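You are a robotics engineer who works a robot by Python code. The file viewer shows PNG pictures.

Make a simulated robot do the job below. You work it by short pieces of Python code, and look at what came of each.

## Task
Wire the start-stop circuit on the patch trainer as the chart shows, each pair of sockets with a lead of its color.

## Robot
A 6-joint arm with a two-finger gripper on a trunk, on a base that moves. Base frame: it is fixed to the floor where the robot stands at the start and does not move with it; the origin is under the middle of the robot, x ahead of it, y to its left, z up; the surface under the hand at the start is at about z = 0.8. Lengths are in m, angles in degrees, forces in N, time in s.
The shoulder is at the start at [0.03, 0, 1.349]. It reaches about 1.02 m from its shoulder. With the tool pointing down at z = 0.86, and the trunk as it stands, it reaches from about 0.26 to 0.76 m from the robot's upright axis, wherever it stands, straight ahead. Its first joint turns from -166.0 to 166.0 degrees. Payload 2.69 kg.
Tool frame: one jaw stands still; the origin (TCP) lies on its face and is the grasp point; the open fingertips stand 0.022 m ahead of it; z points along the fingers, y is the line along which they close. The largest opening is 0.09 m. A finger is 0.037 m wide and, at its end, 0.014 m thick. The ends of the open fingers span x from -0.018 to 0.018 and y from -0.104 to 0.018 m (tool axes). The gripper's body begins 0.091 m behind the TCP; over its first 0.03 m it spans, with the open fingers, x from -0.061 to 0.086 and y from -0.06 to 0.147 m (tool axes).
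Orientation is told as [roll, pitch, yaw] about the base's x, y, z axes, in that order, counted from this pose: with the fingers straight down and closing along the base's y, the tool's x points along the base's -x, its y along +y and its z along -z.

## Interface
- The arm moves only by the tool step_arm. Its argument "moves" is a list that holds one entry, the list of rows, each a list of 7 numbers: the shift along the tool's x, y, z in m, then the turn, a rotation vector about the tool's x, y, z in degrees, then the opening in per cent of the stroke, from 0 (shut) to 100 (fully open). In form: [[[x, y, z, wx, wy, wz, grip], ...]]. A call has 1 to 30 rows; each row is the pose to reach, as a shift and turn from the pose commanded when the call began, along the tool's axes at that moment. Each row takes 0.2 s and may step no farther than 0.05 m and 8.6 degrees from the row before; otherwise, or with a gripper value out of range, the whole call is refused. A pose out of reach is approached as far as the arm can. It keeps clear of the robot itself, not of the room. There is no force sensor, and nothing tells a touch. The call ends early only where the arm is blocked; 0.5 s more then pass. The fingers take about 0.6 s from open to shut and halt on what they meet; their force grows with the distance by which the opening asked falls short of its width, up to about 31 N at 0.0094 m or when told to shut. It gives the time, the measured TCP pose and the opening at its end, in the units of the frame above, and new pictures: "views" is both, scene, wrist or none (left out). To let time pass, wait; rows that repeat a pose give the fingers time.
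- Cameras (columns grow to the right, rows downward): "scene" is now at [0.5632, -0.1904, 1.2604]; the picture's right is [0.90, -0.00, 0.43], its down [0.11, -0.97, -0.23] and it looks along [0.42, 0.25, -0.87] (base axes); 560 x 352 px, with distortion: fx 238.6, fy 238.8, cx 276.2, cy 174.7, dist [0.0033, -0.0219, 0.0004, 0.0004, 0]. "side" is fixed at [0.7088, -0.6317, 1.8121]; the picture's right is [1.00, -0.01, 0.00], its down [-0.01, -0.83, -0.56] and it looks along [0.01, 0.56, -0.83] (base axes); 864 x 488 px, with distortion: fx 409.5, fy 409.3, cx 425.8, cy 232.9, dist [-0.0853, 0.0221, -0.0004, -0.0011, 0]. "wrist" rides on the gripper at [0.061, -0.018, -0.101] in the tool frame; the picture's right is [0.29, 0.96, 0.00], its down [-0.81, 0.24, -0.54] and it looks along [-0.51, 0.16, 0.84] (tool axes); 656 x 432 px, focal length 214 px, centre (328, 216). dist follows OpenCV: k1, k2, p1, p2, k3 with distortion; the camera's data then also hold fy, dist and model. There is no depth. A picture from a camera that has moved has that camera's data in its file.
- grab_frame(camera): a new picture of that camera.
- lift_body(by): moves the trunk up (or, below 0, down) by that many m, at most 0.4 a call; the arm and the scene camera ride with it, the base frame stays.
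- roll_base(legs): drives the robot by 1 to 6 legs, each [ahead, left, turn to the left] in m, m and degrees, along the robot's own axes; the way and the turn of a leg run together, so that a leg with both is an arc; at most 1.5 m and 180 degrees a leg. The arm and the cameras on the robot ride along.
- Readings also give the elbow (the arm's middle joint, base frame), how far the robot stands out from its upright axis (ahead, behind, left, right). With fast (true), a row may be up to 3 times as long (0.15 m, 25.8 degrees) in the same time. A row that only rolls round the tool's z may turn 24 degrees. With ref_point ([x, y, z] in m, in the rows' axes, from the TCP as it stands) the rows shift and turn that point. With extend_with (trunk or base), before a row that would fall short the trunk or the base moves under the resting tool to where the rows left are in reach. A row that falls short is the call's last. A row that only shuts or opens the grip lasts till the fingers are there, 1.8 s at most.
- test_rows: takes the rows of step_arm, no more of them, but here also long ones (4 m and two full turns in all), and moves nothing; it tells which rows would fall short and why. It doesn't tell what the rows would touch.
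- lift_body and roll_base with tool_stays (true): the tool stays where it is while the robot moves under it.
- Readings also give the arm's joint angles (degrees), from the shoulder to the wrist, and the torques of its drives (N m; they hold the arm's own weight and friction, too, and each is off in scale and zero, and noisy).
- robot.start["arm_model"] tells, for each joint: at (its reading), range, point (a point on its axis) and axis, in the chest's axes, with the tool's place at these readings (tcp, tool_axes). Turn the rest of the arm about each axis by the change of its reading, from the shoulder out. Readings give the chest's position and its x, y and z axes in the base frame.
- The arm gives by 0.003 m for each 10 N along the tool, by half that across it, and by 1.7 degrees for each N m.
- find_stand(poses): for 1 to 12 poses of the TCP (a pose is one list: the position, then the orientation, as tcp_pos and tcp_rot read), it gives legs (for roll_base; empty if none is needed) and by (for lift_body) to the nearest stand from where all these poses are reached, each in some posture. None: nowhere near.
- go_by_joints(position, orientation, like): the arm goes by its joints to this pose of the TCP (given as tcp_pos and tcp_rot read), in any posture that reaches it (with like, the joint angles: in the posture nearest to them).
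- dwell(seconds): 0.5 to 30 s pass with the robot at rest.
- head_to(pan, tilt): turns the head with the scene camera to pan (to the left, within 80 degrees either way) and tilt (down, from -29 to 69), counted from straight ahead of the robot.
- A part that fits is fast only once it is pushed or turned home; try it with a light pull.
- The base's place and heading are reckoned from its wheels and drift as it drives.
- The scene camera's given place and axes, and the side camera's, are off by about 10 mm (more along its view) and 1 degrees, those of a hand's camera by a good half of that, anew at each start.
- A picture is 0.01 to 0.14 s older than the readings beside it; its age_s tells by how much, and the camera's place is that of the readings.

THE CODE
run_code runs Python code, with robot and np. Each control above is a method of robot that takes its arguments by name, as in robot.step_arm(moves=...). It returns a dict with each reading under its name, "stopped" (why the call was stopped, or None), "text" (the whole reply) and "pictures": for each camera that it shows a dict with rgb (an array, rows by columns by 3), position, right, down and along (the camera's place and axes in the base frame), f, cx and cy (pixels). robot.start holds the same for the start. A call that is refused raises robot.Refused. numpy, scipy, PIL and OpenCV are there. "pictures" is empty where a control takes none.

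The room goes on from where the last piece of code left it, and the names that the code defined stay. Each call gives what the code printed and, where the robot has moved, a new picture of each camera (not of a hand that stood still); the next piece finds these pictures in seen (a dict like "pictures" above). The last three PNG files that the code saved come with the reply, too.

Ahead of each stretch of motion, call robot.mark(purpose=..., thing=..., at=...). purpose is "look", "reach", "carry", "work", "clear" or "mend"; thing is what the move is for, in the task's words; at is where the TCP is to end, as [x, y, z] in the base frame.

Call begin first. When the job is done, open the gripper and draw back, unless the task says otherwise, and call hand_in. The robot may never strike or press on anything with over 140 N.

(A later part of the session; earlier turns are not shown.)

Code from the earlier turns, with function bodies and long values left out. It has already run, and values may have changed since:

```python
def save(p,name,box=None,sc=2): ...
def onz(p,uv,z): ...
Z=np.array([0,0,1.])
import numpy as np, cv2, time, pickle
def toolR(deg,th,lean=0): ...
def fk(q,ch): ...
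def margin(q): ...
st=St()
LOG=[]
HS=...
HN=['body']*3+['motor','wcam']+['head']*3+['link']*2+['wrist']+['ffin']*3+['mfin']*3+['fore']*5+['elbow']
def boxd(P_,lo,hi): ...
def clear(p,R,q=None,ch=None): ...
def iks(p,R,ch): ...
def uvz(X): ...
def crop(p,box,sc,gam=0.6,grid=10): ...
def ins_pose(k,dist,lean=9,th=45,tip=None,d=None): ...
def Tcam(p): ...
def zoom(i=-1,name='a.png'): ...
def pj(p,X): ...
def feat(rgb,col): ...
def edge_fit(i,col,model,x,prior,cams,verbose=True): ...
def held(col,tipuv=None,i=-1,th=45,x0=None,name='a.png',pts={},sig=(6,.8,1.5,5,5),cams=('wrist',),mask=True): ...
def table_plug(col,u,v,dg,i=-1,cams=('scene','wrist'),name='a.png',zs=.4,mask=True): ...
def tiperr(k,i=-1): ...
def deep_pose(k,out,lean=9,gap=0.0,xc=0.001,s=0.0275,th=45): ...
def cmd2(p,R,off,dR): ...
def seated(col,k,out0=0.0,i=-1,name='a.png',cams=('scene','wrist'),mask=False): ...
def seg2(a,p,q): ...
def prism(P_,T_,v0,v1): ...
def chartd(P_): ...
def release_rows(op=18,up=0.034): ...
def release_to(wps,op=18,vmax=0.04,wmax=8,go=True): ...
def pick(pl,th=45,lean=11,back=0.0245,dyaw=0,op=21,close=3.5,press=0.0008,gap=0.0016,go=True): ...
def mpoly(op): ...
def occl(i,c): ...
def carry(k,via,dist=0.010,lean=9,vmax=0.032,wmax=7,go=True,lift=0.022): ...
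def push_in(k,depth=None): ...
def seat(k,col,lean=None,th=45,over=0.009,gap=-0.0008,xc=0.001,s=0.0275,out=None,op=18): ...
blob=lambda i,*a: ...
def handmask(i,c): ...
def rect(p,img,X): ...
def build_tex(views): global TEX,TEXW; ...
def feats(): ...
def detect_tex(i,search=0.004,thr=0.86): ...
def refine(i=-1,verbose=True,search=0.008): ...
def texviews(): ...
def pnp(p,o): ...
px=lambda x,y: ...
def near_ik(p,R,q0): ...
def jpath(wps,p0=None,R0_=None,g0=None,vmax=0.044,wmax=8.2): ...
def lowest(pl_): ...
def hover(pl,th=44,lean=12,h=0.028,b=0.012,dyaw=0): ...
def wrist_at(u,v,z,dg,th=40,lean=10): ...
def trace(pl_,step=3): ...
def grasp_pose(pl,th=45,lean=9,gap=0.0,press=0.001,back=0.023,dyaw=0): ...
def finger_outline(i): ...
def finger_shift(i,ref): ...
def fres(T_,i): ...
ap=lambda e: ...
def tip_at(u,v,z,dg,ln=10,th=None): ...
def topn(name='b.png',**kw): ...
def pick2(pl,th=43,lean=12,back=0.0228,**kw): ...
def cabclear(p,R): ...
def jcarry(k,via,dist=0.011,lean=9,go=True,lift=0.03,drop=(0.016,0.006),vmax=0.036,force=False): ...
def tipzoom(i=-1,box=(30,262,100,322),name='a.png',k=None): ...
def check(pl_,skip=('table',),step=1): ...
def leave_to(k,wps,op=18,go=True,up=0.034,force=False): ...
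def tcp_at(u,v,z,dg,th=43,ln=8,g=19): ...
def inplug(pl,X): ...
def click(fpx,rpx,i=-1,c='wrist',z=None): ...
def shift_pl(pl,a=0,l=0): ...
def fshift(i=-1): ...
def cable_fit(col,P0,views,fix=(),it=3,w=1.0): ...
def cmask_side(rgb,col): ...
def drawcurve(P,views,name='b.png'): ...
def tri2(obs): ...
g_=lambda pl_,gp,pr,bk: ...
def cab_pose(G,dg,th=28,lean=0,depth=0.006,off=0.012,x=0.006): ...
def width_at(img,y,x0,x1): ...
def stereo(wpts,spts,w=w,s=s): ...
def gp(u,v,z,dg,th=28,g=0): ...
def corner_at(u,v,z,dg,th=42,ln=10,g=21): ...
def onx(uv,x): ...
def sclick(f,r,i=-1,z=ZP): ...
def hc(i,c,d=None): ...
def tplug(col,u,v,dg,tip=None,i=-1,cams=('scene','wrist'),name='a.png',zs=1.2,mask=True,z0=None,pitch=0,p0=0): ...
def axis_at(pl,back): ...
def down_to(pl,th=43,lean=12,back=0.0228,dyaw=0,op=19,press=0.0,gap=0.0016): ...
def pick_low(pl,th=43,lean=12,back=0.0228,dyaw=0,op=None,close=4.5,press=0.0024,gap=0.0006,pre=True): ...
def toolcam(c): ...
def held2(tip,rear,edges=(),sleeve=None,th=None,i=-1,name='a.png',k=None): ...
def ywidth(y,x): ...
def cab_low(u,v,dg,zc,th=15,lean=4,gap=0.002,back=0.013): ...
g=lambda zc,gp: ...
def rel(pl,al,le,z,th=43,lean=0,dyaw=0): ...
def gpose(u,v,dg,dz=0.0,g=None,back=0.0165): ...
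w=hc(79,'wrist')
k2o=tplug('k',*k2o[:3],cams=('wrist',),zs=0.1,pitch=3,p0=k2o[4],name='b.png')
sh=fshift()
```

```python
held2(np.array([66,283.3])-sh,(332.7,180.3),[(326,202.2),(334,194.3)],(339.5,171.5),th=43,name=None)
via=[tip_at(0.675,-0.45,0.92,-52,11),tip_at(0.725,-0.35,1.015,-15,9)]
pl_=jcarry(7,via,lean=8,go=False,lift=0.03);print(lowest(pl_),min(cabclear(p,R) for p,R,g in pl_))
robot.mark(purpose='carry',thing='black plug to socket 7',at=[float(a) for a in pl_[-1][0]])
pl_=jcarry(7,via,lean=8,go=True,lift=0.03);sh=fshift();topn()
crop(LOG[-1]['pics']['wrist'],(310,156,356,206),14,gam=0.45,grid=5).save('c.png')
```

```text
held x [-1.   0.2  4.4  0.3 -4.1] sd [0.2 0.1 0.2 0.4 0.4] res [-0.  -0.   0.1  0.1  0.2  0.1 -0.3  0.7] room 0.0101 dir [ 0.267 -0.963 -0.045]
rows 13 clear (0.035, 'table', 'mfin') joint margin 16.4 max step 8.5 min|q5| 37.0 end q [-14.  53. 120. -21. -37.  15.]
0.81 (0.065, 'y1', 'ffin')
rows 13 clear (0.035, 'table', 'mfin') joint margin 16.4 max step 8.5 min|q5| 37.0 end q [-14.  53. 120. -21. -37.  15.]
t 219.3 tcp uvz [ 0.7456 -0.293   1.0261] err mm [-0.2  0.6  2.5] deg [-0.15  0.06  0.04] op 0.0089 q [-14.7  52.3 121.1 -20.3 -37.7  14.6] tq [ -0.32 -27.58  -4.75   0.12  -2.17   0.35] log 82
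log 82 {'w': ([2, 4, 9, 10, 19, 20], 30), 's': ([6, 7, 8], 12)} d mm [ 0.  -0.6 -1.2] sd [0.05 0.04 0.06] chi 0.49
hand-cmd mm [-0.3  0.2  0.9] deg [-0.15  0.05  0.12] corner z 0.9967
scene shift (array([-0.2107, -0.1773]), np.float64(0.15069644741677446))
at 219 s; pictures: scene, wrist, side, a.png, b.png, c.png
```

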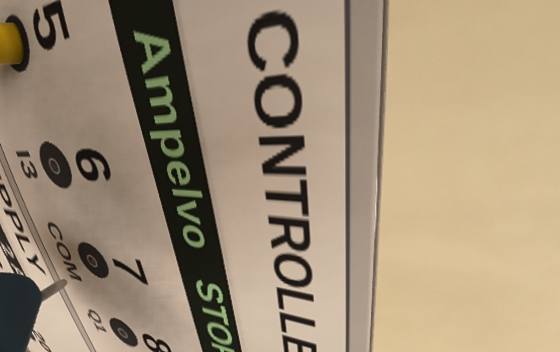

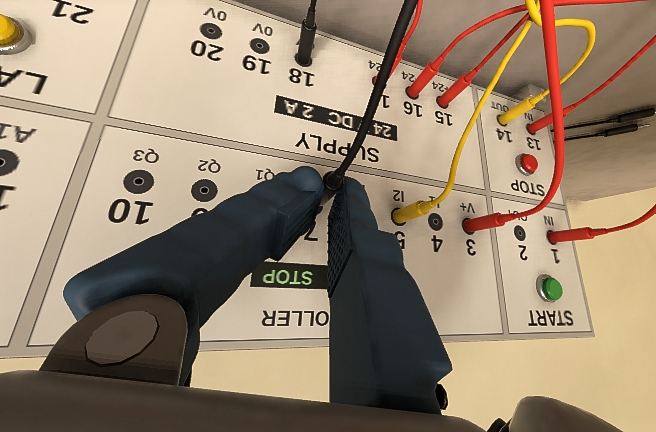

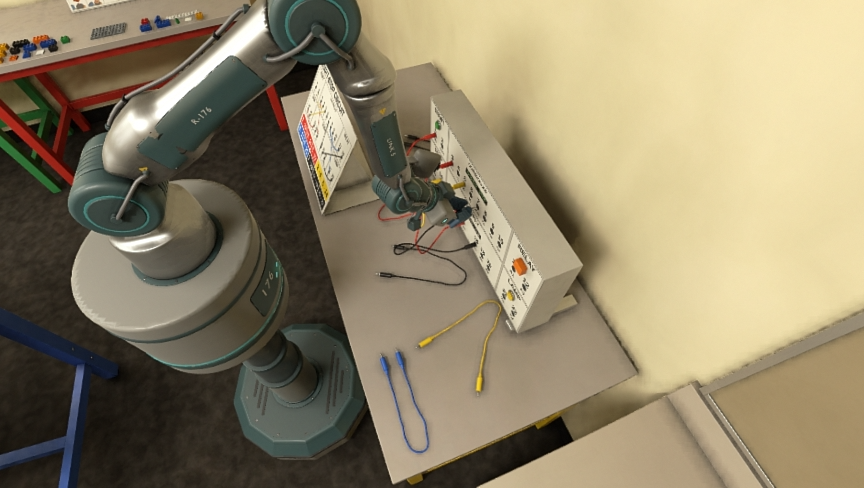

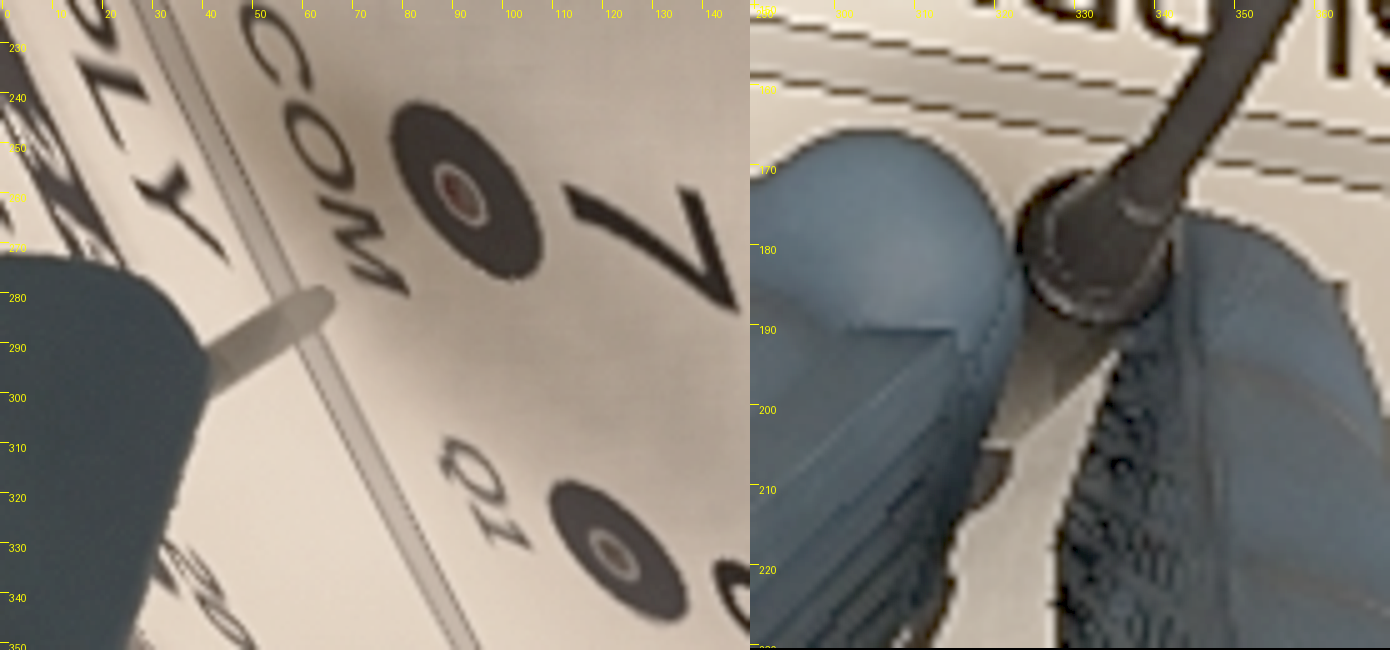

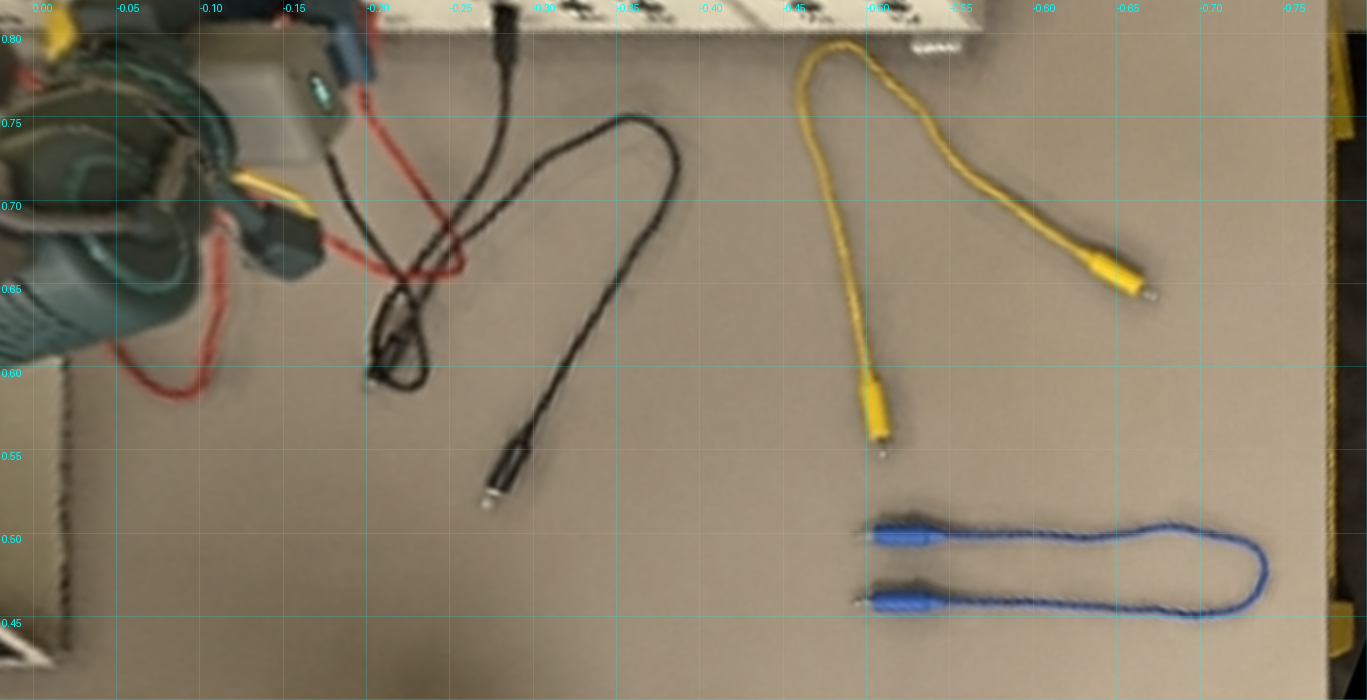

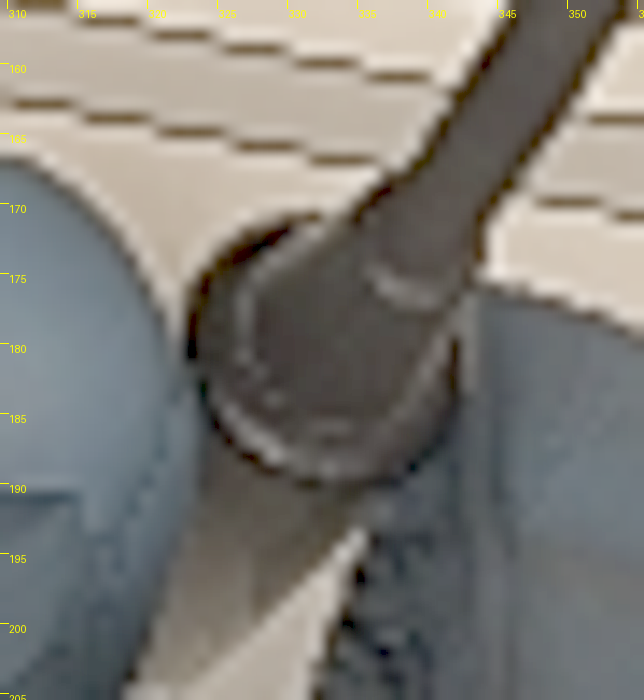

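```python
held2((65.7,280.5),(332.6,180.3),[(326,202.2),(334,194.5)],(339.3,172.5),th=43,k=7,name=None)
robot.mark(purpose='work',thing='push black plug into socket 7',at=[float(a) for a in ins_pose(7,-0.008,8,43)[0]])
push_in(7,0.0078)
```

```text
held x [-0.9  0.   4.6  1.1 -4.7] sd [0.2 0.1 0.2 0.4 0.4] res [-0.1 -0.1  0.   1.   0.7 -1.1 -0.2  1. ] room 0.01 dir [ 1.    -0.01   0.011]
tip - 7 [-11.2  -0.4   1.6]
tip - socket mm [-11.2  -0.4   1.6] dir [ 1.    -0.01   0.011]
t 220.8 tcp uvz [ 0.7649 -0.2918  1.0212] err mm [-1.6  1.8 -1.2] deg [-0.09  0.34  0.1 ] op 0.0089 q [-14.8  53.2 117.1 -22.8 -34.1  17.2] tq [ -0.62 -30.41  -7.77   0.27  -3.27   0.37] log 83
log 83 {'w': ([2, 4, 9, 10, 19], 30), 's': ([], 4)} d mm [ 0.4 -1.1  0.3] sd [0.07 0.05 0.05] chi 0.57
hand-cmd mm [-1.8  0.   0.1] deg [-0.15  0.19  0.03] corner z 0.9948
tip - socket mm [ 7.7 -0.2 -0.9] dir [ 1.    -0.002 -0.002]
room mm 10.0
at 221 s; pictures: scene, wrist, side, a.png
```

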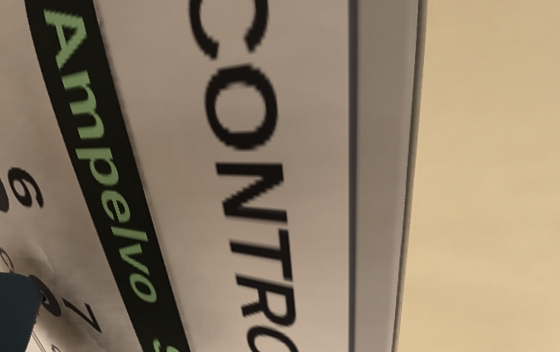

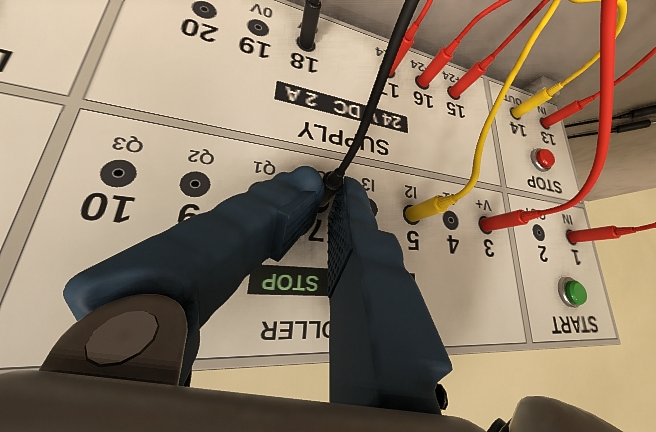

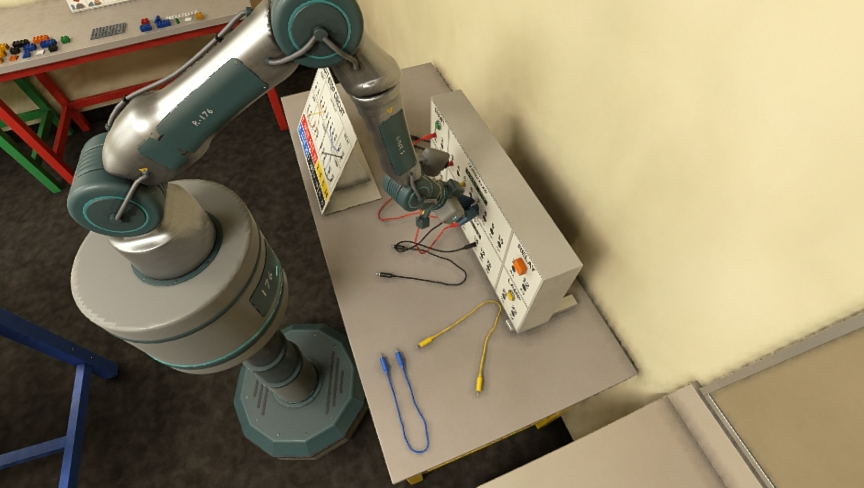

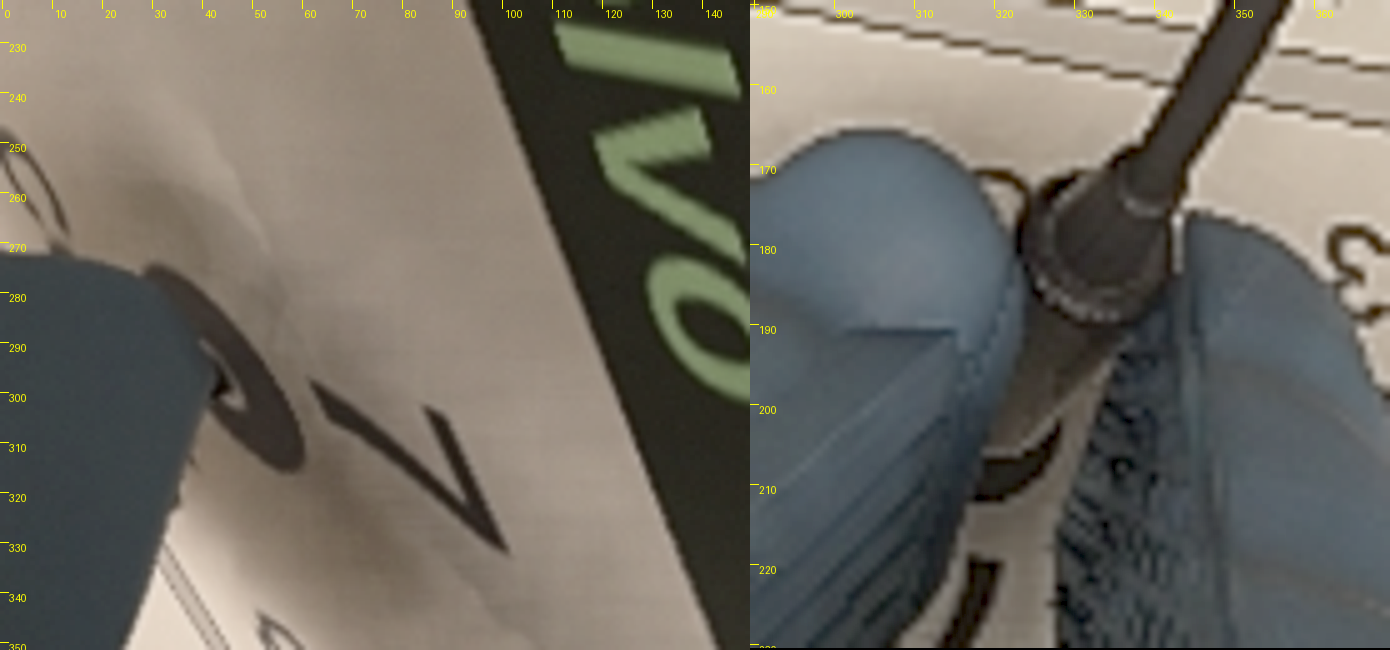

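```python
robot.mark(purpose='work',thing='press black plug home in socket 7 and try it',at=[float(a) for a in deep_pose(7,0,8)[0]])
seat(7,'k',lean=8,th=45,op=18.5)
sp=robot.grab_frame(camera='side')['pictures']['side'];LOG[-1]['pics']['side']=sp
crop(sp,(370,205,480,300),11,0.6,20).save('c.png')
```

```text
tip - socket mm [ 7.7 -0.2 -0.9] dir [ 1.    -0.002 -0.002]
rows 13 clear (0.022, 'trainer', 'ffin') joint margin 28.1 max step 5.6 min|q5| 34.0 end q [-16.  56. 118. -14. -40.  14.]
t 224.6 tcp uvz [ 0.7633 -0.2913  1.0128] err mm [2.1 1.2 0.9] deg [ 0.02 -0.03  0.59] op 0.0104 q [-16.5  55.2 118.5 -13.4 -39.7  13.5] tq [  1.85 -27.7   -3.5    0.66  -1.34   0.47] log 84
log 84 {'w': ([2, 4, 10, 19, 20], 31), 's': ([], 3)} d mm [ 0.3 -0.4  0.1] sd [0.06 0.06 0.06] chi 0.56
hand-cmd mm [1.8 0.9 0.6] deg [-0.01 -0.05  0.42] corner z 0.9848
  edges {'scene': 22, 'wrist': 23} median px 0.15 sd [0.1 0.4 0.4 0.1 0.1]
socket 7 gap mm 0.2 pitch,yaw [-0.3 -2.7] off [-0.3 -0.8]
at 225 s; pictures: scene, wrist, side, a.png, c.png
```

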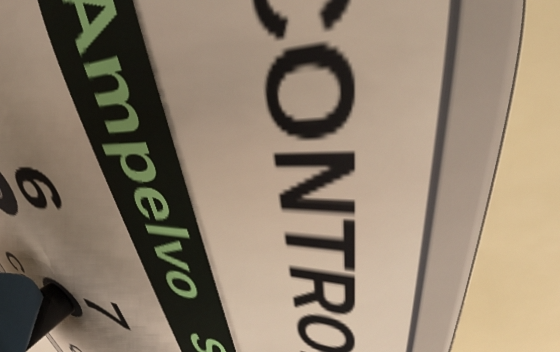

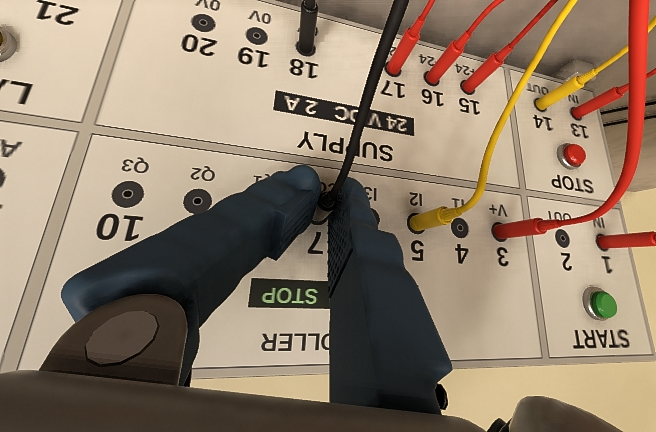

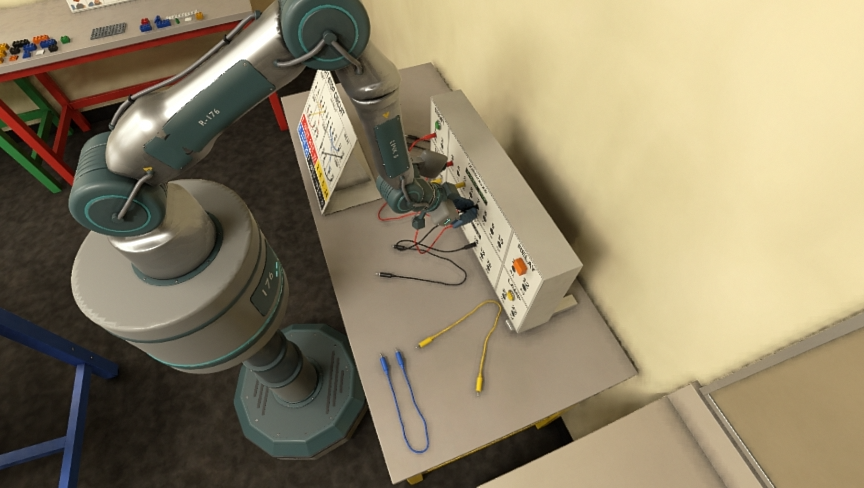

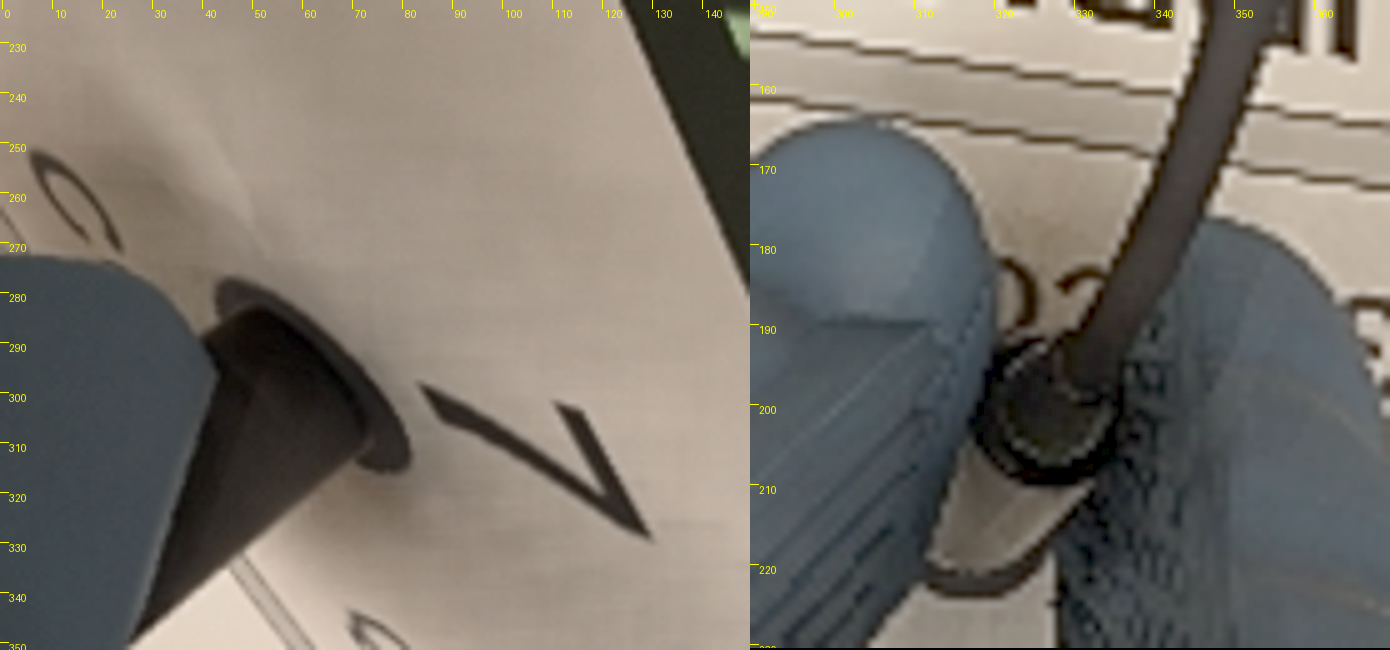

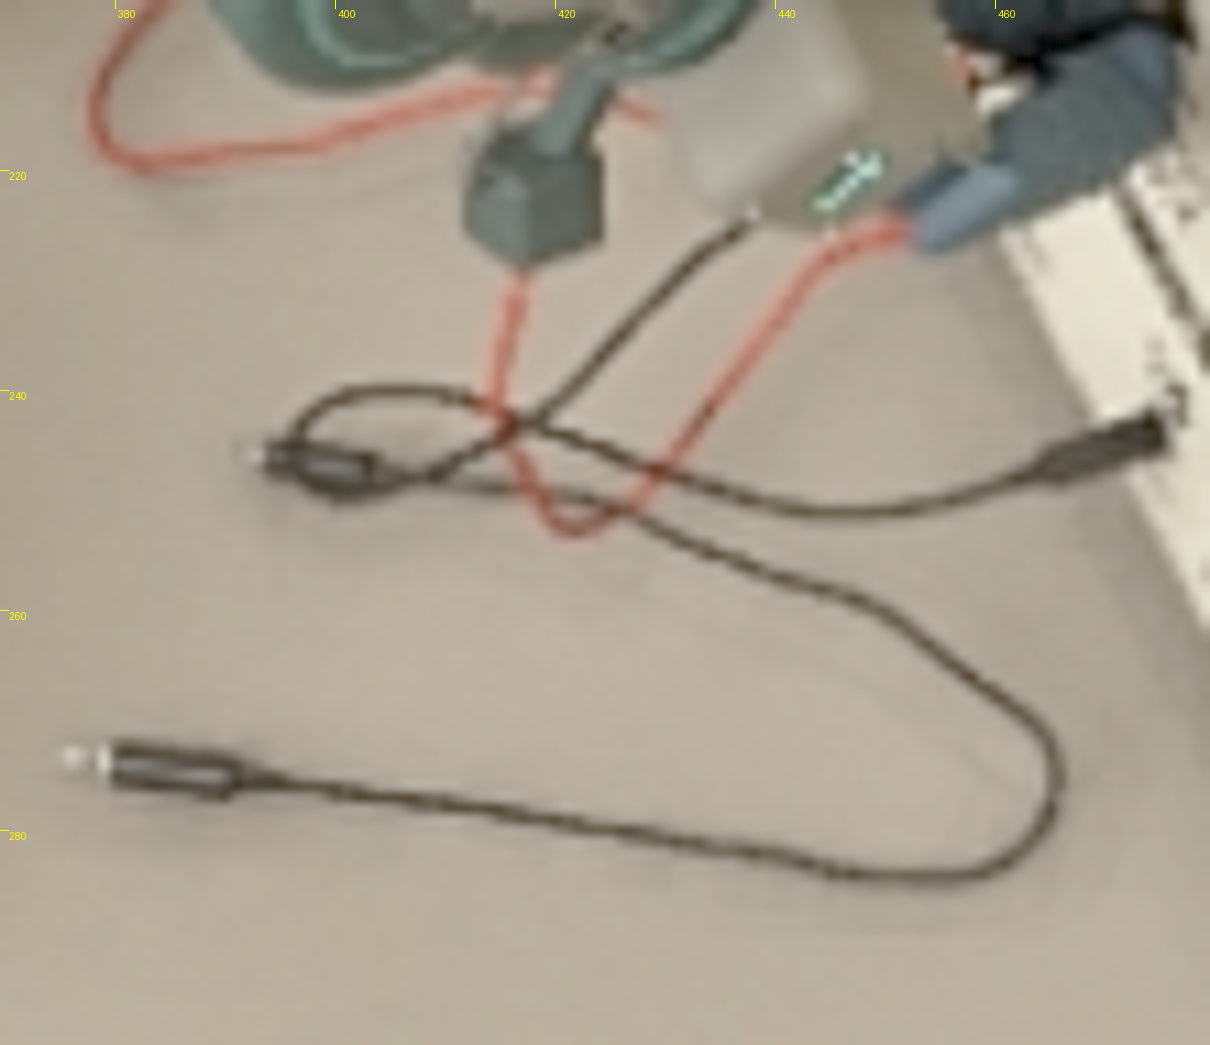

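```python
_clear0=clear if '_clear0' not in globals() else _clear0
BOX={'relay':((.772,-.529,1.05),(.795,-.497,1.083)),'lamp':((.78,-.525,.905),(.795,-.497,.935)),'stop':((.786,-.055,.905),(.795,-.027,.933)),'start':((.786,-.055,1.047),(.795,-.027,1.075))}
def clear(p,R,q=None,ch=None):
    c=_clear0(p,R,q,ch);P_=p+HS[:,:3]@R.T;r=HS[:,3]
    if q is not None:
        pts=fk(q,ch)[2];P_=np.r_[P_,pts[4]+np.linspace(.2,1,5)[:,None]*(pts[2]*.5+pts[3]*.5-pts[4]),[pts[2]]];r=np.r_[r,[.05]*5,.075]
    W=uvz(P_)
    for n,(lo,hi) in BOX.items():
        d=boxd(W,lo,hi)-r;c=min(c,(round(float(d.min()),3),n,HN[int(d.argmin())]))
    return c
crop(sp,(410,290,510,400),9,0.7,10).save('c.png')
ya=sclick((478,390.5),(480,377.5))
ph,Rh=hover(ya,th=42,lean=12,h=0.028,dyaw=5)
wps=[tcp_at(0.71,-0.40,1.045,-15,44,9),tcp_at(0.655,-0.55,0.97,-68,42,11),(ph+0.04*Z,toolR(ya[2]+12,42,12),19),(ph,Rh,19)]
pl_=leave_to(7,wps,op=18.5,go=False);trace(pl_,3)
```

```text
[   0.647   -0.664 -123.661] 0.031
rows 16 clear (-0.015, 'trainer', 'head') joint margin 20.2 max step 12.9 min|q5| 40.0 end q [ -1.  83.  74. 110. -47. -14.]
lowest finger z 0.869
0 [ 0.761 -0.293  1.012] [-16.  55. 118. -14. -40.  14.] (0.004, 'plug7', 'ffin')
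3 [ 0.738 -0.317  1.045] [-13.  50. 124. -14. -38.  14.] (0.043, 'plug7', 'ffin')
6 [ 0.706 -0.429  1.039] [ -5.  50. 126.  -3. -41.  14.] (0.083, 'trainer', 'ffin')
9 [ 0.685 -0.5    1.003] [ -3.  55. 122.  20. -41.  14.] (0.068, 'trainer', 'head')
12 [ 0.652 -0.555  0.966] [ -2.  61. 117.  42. -41.  14.] (0.05, 'relay', 'head')
15 [ 0.645 -0.613  0.939] [ -1.  68. 103.  74. -42.   2.] (0.019, 'relay', 'head')
18 [ 0.671 -0.635  0.872] [ -1.  80.  78. 107. -45. -13.] (-0.013, 'trainer', 'head')
19 [ 0.669 -0.635  0.855] [ -1.  83.  74. 110. -47. -14.] (-0.015, 'trainer', 'head')
at 225 s; pictures: c.png
```

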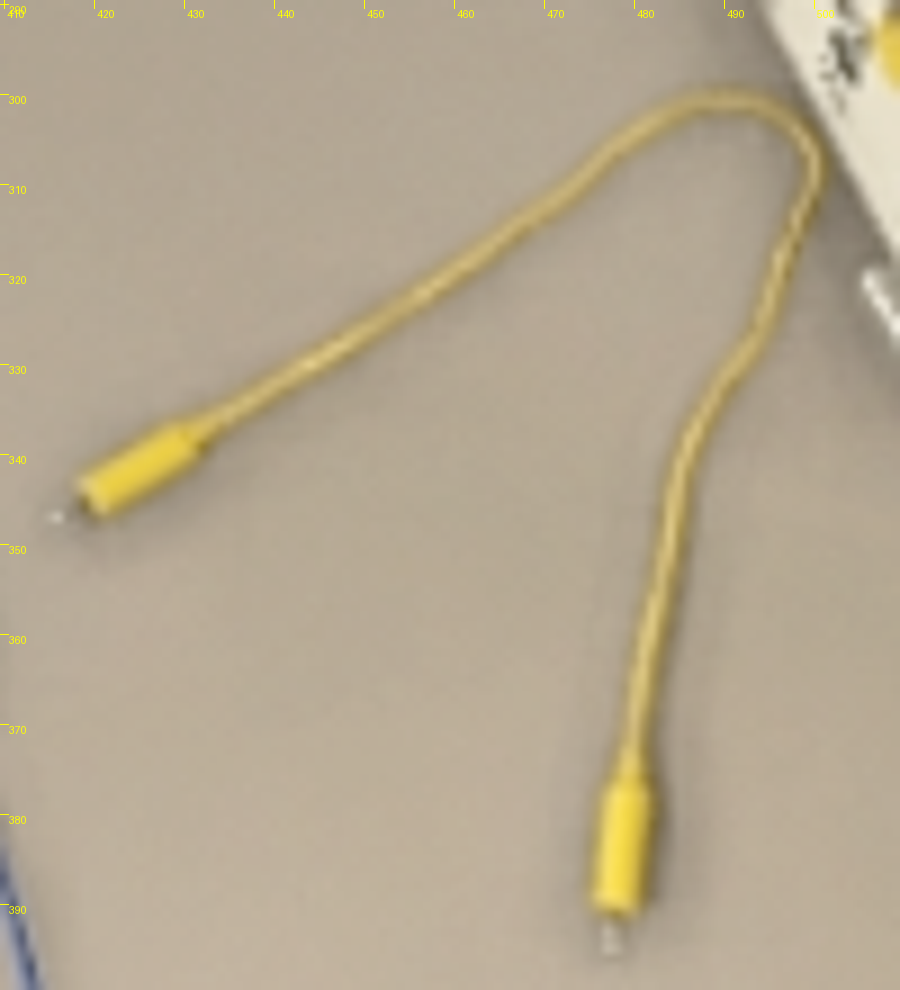

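```python
import inspect
names=[n for n,v in globals().items() if callable(v) and getattr(v,'__module__',None) in ('__main__',None,globals().get('__name__')) and not n.startswith('_')]
out=[]
for n in names:
    try:
        out.append(n+str(inspect.signature(globals()[n])))
    except Exception as e:
        pass
print('; '.join(out))
```

```text
save(p, name, box=None, sc=2); K(p); D(p); Rc(p); ray(p, uv); proj(p, X); tri(obs); onz(p, uv, z); fw(x, y); fd(x, y); frame(psi); uvz(X); xyz(u, v, z); ortho(p, z, ur=(0.36, 0.95), vr=(-0.82, 0.62), res=0.001, grid=0.05); onplane(p, uv, n, c); f7(x, y); rpy2R(r); R2rpy(R); rv(a, deg); dirv(deg); toolR(deg, th, lean=0); fk(q, ch); ik(p, R, q, ch, it=60); margin(q); upd(r, reset=False); path(wps, p0=None, R0_=None, g0=None, vmax=0.042, wmax=8.0, ease=True); torows(pl); run(pl, views='both'); keep(pics); show(); g(zc, gp); mark_pts(p, pts, name, sc=2.5, box=None, lines=()); T(x, y, z); remap_pts(p, X); panel_img(p, u=0.797, vr=(-0.6, 0.06), zr=(0.8, 1.12), res=0.0005); find_socket(p, X, search=0.006, Uax=None, Vax=None); shifted(p, e); seed(i, c, k, uv); f22(x, y); f5(x, y); add(view, f, d, pre=''); layout(a); sockets(pp, a); pj(p, X); unpack(x); res(x); cam(i, c); TT(i); T0(x, y, z); seg(a, b, r, n); boxd(P_, lo, hi); chartd(P_); clear(p, R, q=None, ch=None); plug_in_tool(th, h=0.006); pose_for(front, deg, th, lean=0); iks(p, R, ch); chest(u, v, dz, hd); evalstand(ch, verbose=True); vec(X); set_panel(pp); mk(p, Rt, pt, T_); reading(i); hand(i, d=None); hc(i, c, d=None); SIDE(p); detect(i, search=0.008, thr=0.85); vres(i, d, S, TC_); refine(i=-1, verbose=True, search=0.008); bundle(idx=None, cams=True); like(q); grab(cs=('scene', 'wrist')); cmask(rgb, col); circle(c, d, r, n=28); plug_pts(f, d, L=None, r=None); hull_samples(p, f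, d, L=None, r=None, n=70); occl(i, c); sdfs(i, col, cams); samp(img, uv, up=4); fit_plug(i, col, model, x0, prior, cams=('scene', 'wrist'), verbose=True); overlay(i, plugs, name=None, cams=('scene', 'wrist'), pts={}, size=480, half=None); table_plug(col, u, v, dg, i=-1, cams=('scene', 'wrist'), name='a.png', zs=0.4, mask=True); model(x); cmd_for(p, R, i=-1); grasp_pose(pl, th=45, lean=9, gap=0.0, press=0.001, back=0.023, dyaw=0); descend_close(pl, th=45, op=24, **kw); crop(p, box, sc, gam=0.6, grid=10); z7(b, l); rot_f(X, piv, a); segdist(o, d, c, hl); pady(); report(i=-1); zoom(i=-1, name='a.png'); headcam(pan, tilt); held_model(x, th=45); held(col, tipuv=None, i=-1, th=45, x0=None, name='a.png', pts={}, sig=(6, 0.8, 1.5, 5, 5), cams=('wrist',), mask=True); ins_pose(k, dist, lean=9, th=45, tip=None, d=None); check(pl_, skip=('table',), step=1); top(p=None, ur=(0.4, 0.82), vr=(-0.8, 0.02), res=0.0006, z=0.803); Tmat(t); Tvec(M); Tcam(p); feat(rgb, col); edge_fit(i, col, model, x, prior, cams, verbose=True); tiperr(k, i=-1); deep_pose(k, out, lean=9, gap=0.0, xc=0.001, s=0.0275, th=45); cmd2(p, R, off, dR); seated(col, k, out0=0.0, i=-1, name='a.png', cams=('scene', 'wrist'), mask=False); seg2(a, p, q); prism(P_, T_, v0, v1); release_rows(op=18, up=0.034); release_to(wps, op=18, vmax=0.04, wmax=8, go=True); pick(pl, th=45, lean=11, back=0.0245, dyaw=0, op=21, close=3.5, press=0.0008, gap=0.0016, go=True); mpoly(op); carry(k, via, dist=0.01, lean=9, vmax=0.032, wmax=7, go=True, lift=0.022); push_in(k, depth=None); seat(k, col, lean=None, th=45, over=0.009, gap=-0.0008, xc=0.001, s=0.0275, out=None, op=18, pre=0); blob(i, *a); handmask(i, c); rect(p, img, X); build_tex(views); feats(); detect_tex(i, search=0.004, thr=0.86); texviews(); pnp(p, o); px(x, y); near_ik(p, R, q0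); jpath(wps, p0=None, R0_=None, g0=None, vmax=0.044, wmax=8.2); lowest(pl_); leave_to(k, wps, op=18, go=True, up=0.034, force=False); hover(pl, th=44, lean=12, h=0.028, b=0.012, dyaw=0); wrist_at(u, v, z, dg, th=40, lean=10); trace(pl_, step=3); tplug(col, u, v, dg, tip=None, i=-1, cams=('scene', 'wrist'), name='a.png', zs=1.2, mask=True, z0=None, pitch=0, p0=0); finger_outline(i); finger_shift(i, ref); fres(T_, i); ap(e); tip_at(u, v, z, dg, ln=10, th=None); jcarry(k, via, dist=0.011, lean=9, go=True, lift=0.03, drop=(0.016, 0.006), vmax=0.036, force=False); topn(name='b.png', **kw); pick2(pl, th=43, lean=12, back=0.0228, **kw); cabclear(p, R); sig(f); tipzoom(i=-1, box=(30, 262, 100, 322), name='a.png', k=None); tcp_at(u, v, z, dg, th=43, ln=8, g=19); inplug(pl, X); click(fpx, rpx, i=-1, c='wrist', z=None); shift_pl(pl, a=0, l=0); g_(pl_, gp, pr, bk); pick_low(pl, th=43, lean=12, back=0.0228, dyaw=0, op=None, close=4.5, press=0.0024, gap=0.0006, pre=True); fshift(i=-1); cable_fit(col, P0, views, fix=(), it=3, w=1.0); cmask_side(rgb, col); drawcurve(P, views, name='b.png'); tri2(obs); cab_pose(G, dg, th=28, lean=0, depth=0.006, off=0.012, x=0.006); width_at(img, y, x0, x1); stereo(wpts, spts, w={'position': array([ 0.7552, -0.1905,  0.9569]), 'right': array([-0.976 , -0.1738, -0.1313]), 'down': array([-0.2004,  0.4801,  0.854 ]), 'along': array([-0.0854,  0.8598, -0.5034]), 'f': 214.1, 'cx': 328.0, 'cy': 216.0, 'age_s': 0.045, 'rgb': array([[[211, 193, 166],
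        [212, 193, 167],
        [212, 194, 168],
        ...,
        [171, 149, 128],
        [171, 150, 128],
        [171, 149, 128]],

       [[212, 194, 168],
        [212, 193, 168],
        [212, 193, 168],
        ...,
        [169, 147, 127],
        [168, 146, 125],
        [170, 147, 126]],

       [[213, 195, 169],
        [213, 195, 170],
        [211, 193, 168],
        ...,
        [170, 148, 127],
        [171, 148, 128],
        [172, 149, 128]],

       ...,

       [[ 69,  58,  44],
        [ 71,  59,  45],
        [ 71,  60,  45],
        ...,
        [233, 211, 167],
        [234, 211, 168],
        [233, 211, 167]],

       [[ 69,  57,  42],
        [ 69,  58,  43],
        [ 69,  58,  43],
        ...,
        [233, 211, 166],
        [234, 212, 168],
        [234, 211, 167]],

       [[ 70,  58,  44],
        [ 70,  60,  45],
        [ 68,  58,  43],
        ...,
        [233, 212, 167],
        [232, 210, 166],
        [234, 210, 167]]], shape=(432, 656, 3), dtype=uint8)}, s={'position': array([ 0.681 , -0.0531,  0.9642]), 'right': array([0.0341, 0.5756, 0.817 ]), 'down': array([ 0.8765, -0.4101,  0.2523]), 'along': array([ 0.4803,  0.7075, -0.5185]), 'f': 238.6, 'cx': 276.2, 'cy': 174.7, 'fy': 238.8, 'dist': array([ 0.0033, -0.0219,  0.0004,  0.0004,  0.    ]), 'model': 'radial', 'age_s': 0.051, 'rgb': array([[[143, 122, 109],
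        [143, 122, 109],
        [142, 122, 108],
        ...,
        [172, 147, 109],
        [171, 146, 109],
        [170, 144, 108]],

       [[144, 123, 109],
        [143, 122, 108],
        [144, 123, 109],
        ...,
        [173, 148, 110],
        [173, 147, 110],
        [172, 146, 109]],

       [[145, 124, 109],
        [144, 123, 109],
        [144, 124, 109],
        ...,
        [175, 149, 110],
        [174, 147, 109],
        [174, 147, 109]],

       ...,

       [[ 40,  47,  50],
        [ 41,  47,  50],
        [ 40,  46,  49],
        ...,
        [203, 184, 164],
        [202, 184, 163],
        [200, 182, 162]],

       [[ 41,  47,  51],
        [ 40,  47,  50],
        [ 40,  47,  50],
        ...,
        [204, 185, 165],
        [202, 184, 163],
        [201, 183, 162]],

       [[ 41,  46,  49],
        [ 40,  47,  50],
        [ 39,  46,  49],
        ...,
        [202, 183, 163],
        [201, 183, 163],
        [201, 182, 162]]], shape=(352, 560, 3), dtype=uint8)}); gp(u, v, z, dg, th=28, g=0); corner_at(u, v, z, dg, th=42, ln=10, g=21); onx(uv, x); sclick(f, r, i=-1, z=0.8066); axis_at(pl, back); down_to(pl, th=43, lean=12, back=0.0228, dyaw=0, op=19, press=0.0, gap=0.0016); toolcam(c); held2(tip, rear, edges=(), sleeve=None, th=None, i=-1, name='a.png', k=None); ywidth(y, x); cab_low(u, v, dg, zc, th=15, lean=4, gap=0.002, back=0.013); rel(pl, al, le, z, th=43, lean=0, dyaw=0); gpose(u, v, dg, dz=0.0, g=None, back=0.0165)
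at 225 s; pictures: none, as the robot has not moved
```

```python
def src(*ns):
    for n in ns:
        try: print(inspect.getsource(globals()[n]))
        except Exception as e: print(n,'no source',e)
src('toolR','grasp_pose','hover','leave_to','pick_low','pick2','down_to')
```

```text
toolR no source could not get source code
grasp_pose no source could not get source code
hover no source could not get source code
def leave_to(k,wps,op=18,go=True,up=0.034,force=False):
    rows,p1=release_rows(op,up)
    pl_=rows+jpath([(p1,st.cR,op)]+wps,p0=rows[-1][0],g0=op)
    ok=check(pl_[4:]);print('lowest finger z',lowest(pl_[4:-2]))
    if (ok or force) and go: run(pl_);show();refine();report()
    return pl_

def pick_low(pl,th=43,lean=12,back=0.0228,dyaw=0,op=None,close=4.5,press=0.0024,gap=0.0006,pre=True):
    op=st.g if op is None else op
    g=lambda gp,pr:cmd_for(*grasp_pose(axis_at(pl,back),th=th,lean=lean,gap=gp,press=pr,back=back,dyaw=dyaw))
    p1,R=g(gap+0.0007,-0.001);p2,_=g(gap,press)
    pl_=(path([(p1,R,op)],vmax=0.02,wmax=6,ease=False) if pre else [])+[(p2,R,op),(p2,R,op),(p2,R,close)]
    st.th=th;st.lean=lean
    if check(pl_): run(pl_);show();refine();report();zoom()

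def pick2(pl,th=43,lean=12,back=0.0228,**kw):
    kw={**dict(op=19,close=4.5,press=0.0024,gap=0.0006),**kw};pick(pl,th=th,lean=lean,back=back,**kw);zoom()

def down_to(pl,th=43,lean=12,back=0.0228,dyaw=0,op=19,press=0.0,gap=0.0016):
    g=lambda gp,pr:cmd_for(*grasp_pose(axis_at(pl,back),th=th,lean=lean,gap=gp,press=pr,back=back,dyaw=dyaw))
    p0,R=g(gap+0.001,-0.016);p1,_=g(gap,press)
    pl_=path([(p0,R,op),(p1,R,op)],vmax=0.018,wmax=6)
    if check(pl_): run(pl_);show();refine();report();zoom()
at 225 s; pictures: none, as the robot has not moved
```

```python
r=robot.grab_frame(camera='side')
ps=r['pictures']['side']
save(ps,'a.png',box=(250,120,700,488),sc=2.6)
topn('b.png')
```

```text
at 225 s; pictures: a.png, b.png
```

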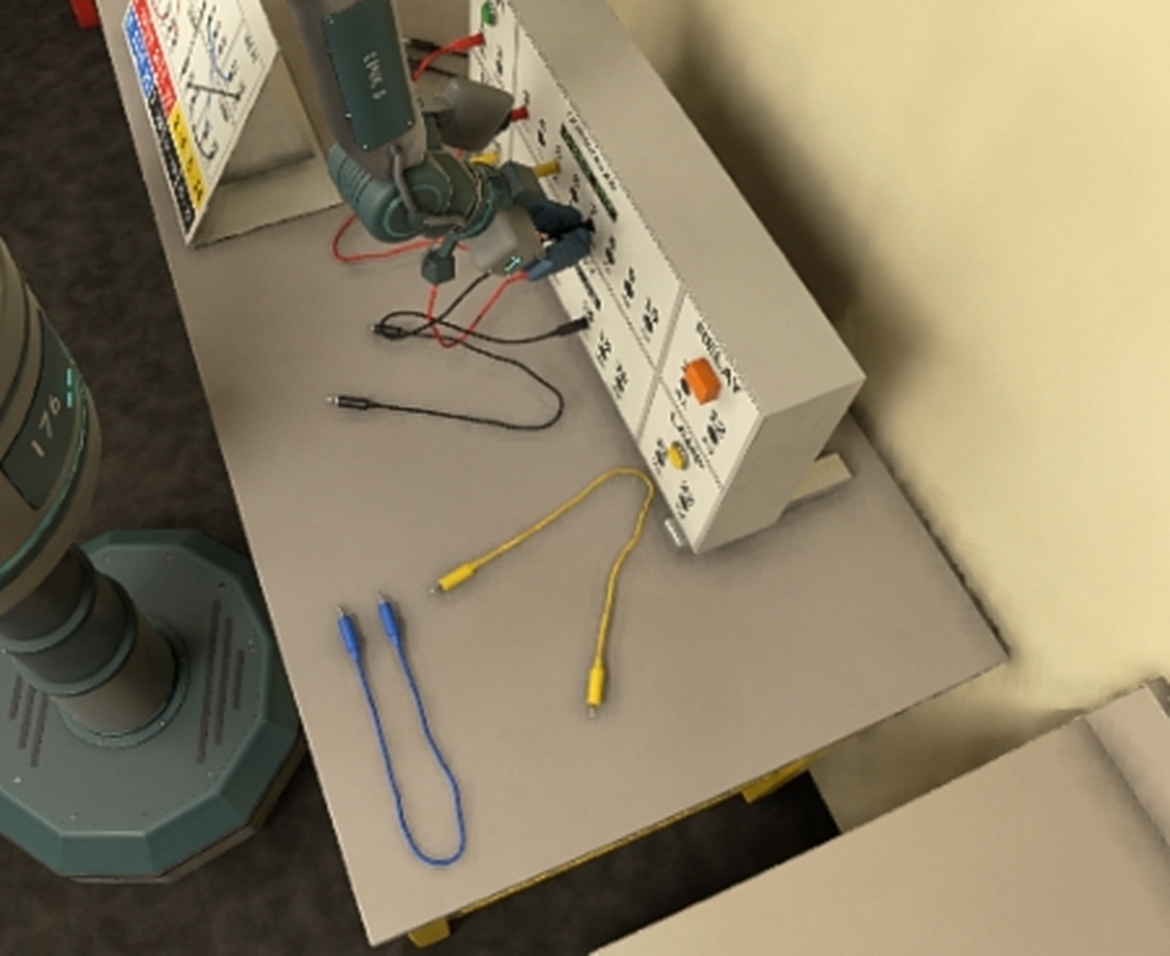

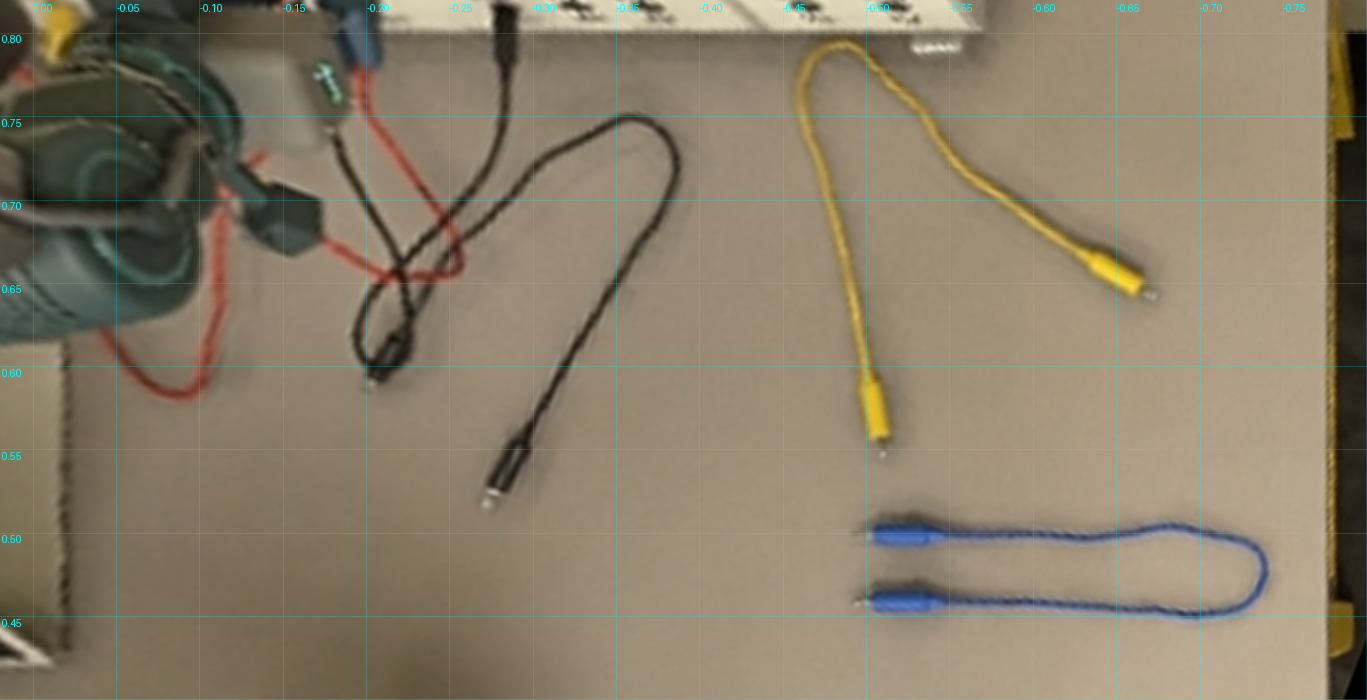

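```python
print(ya)
def evalp(pl,th,lean,dyaw,q0=None):
    p,R=grasp_pose(pl,th=th,lean=lean,dyaw=dyaw)
    sols=iks(p,R,st.ch)
    o=[]
    for q in sols:
        q=np.array(q[0] if isinstance(q,tuple) else q)
        if q[4]<0: o.append((q.round(0).tolist(),round(float(margin(q).min())),clear(p,R,q,st.ch)))
    return o
for th,lean in((42,12),(38,12),(42,18),(36,18),(46,12)):
    for dy in (0,10,20,30):
        print(th,lean,dy,evalp(ya,th,lean,dy))
print('other')
for th,lean in((42,12),(50,12),(42,20)):
    for dy in (0,20,-20):
        print(th,lean,dy,evalp((0.557,-0.51,-170),th,lean,dy))
```

```text
(0.6471944994102423, -0.6641170515635718, -123.66140183027134)
42 12 0 [([-0.0, 88.0, 68.0, 114.0, -49.0, -16.0], 30, (-0.004, 'trainer', 'head'))]
42 12 10 [([0.0, 86.0, 75.0, 101.0, -43.0, -11.0], 32, (0.0, 'trainer', 'head'))]
42 12 20 [([1.0, 84.0, 81.0, 86.0, -40.0, -4.0], 34, (0.015, 'trainer', 'head'))]
42 12 30 [([2.0, 83.0, 87.0, 69.0, -39.0, 3.0], 35, (0.019, 'table', 'mfin'))]
38 12 0 [([1.0, 86.0, 71.0, 114.0, -44.0, -16.0], 32, (0.006, 'relay', 'wrist'))]
38 12 10 [([2.0, 84.0, 77.0, 100.0, -39.0, -11.0], 34, (0.007, 'trainer', 'head'))]
38 12 20 [([3.0, 83.0, 83.0, 85.0, -36.0, -4.0], 35, (0.019, 'trainer', 'head'))]
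38 12 30 [([4.0, 82.0, 87.0, 68.0, -34.0, 3.0], 36, (0.021, 'table', 'mfin'))]
42 18 0 [([-1.0, 87.0, 72.0, 106.0, -47.0, -3.0], 31, (0.004, 'trainer', 'head'))]
42 18 10 [([0.0, 85.0, 79.0, 91.0, -43.0, 3.0], 33, (0.014, 'table', 'mfin'))]
42 18 20 [([1.0, 84.0, 85.0, 75.0, -41.0, 10.0], 34, (0.014, 'table', 'mfin'))]
42 18 30 [([3.0, 83.0, 89.0, 58.0, -41.0, 17.0], 35, (0.014, 'table', 'mfin'))]
36 18 0 [([2.0, 84.0, 76.0, 103.0, -40.0, -1.0], 34, (0.016, 'table', 'mfin'))]
36 18 10 [([2.0, 83.0, 82.0, 87.0, -36.0, 5.0], 35, (0.016, 'table', 'mfin'))]
36 18 20 [([4.0, 82.0, 87.0, 70.0, -34.0, 12.0], 36, (0.016, 'table', 'mfin'))]
36 18 30 [([6.0, 81.0, 91.0, 53.0, -34.0, 19.0], 37, (0.016, 'table', 'mfin'))]
46 12 0 [([-1.0, 90.0, 64.0, 115.0, -53.0, -16.0], 28, (-0.015, 'trainer', 'head'))]
46 12 10 [([-1.0, 88.0, 72.0, 102.0, -48.0, -11.0], 30, (-0.005, 'trainer', 'head'))]
46 12 20 [([-1.0, 86.0, 80.0, 87.0, -44.0, -4.0], 32, (0.007, 'lamp', 'head'))]
46 12 30 [([1.0, 84.0, 85.0, 71.0, -43.0, 3.0], 34, (0.018, 'table', 'mfin'))]
other
42 12 0 [([-5.0, 88.0, 68.0, 152.0, -64.0, 1.0], 12, (-0.006, 'trainer', 'wrist'))]
42 12 20 [([-9.0, 85.0, 78.0, 137.0, -54.0, 1.0], 27, (0.019, 'table', 'mfin'))]
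42 12 -20 [([-0.0, 91.0, 60.0, 164.0, -71.0, 6.0], 0, (-0.019, 'trainer', 'wrist'))]
50 12 0 [([-6.0, 94.0, 56.0, 153.0, -77.0, -1.0], 11, (-0.033, 'trainer', 'wrist'))]
50 12 20 [([-10.0, 90.0, 69.0, 140.0, -66.0, -2.0], 24, (-0.0, 'trainer', 'wrist'))]
50 12 -20 []
42 20 0 [([-7.0, 88.0, 70.0, 147.0, -63.0, 12.0], 17, (-0.001, 'trainer', 'wrist'))]
42 20 20 [([-11.0, 85.0, 81.0, 130.0, -54.0, 13.0], 33, (0.012, 'table', 'mfin'))]
42 20 -20 [([-3.0, 91.0, 60.0, 159.0, -72.0, 15.0], 5, (-0.023, 'trainer', 'wrist'))]
at 225 s; pictures: none, as the robot has not moved
```

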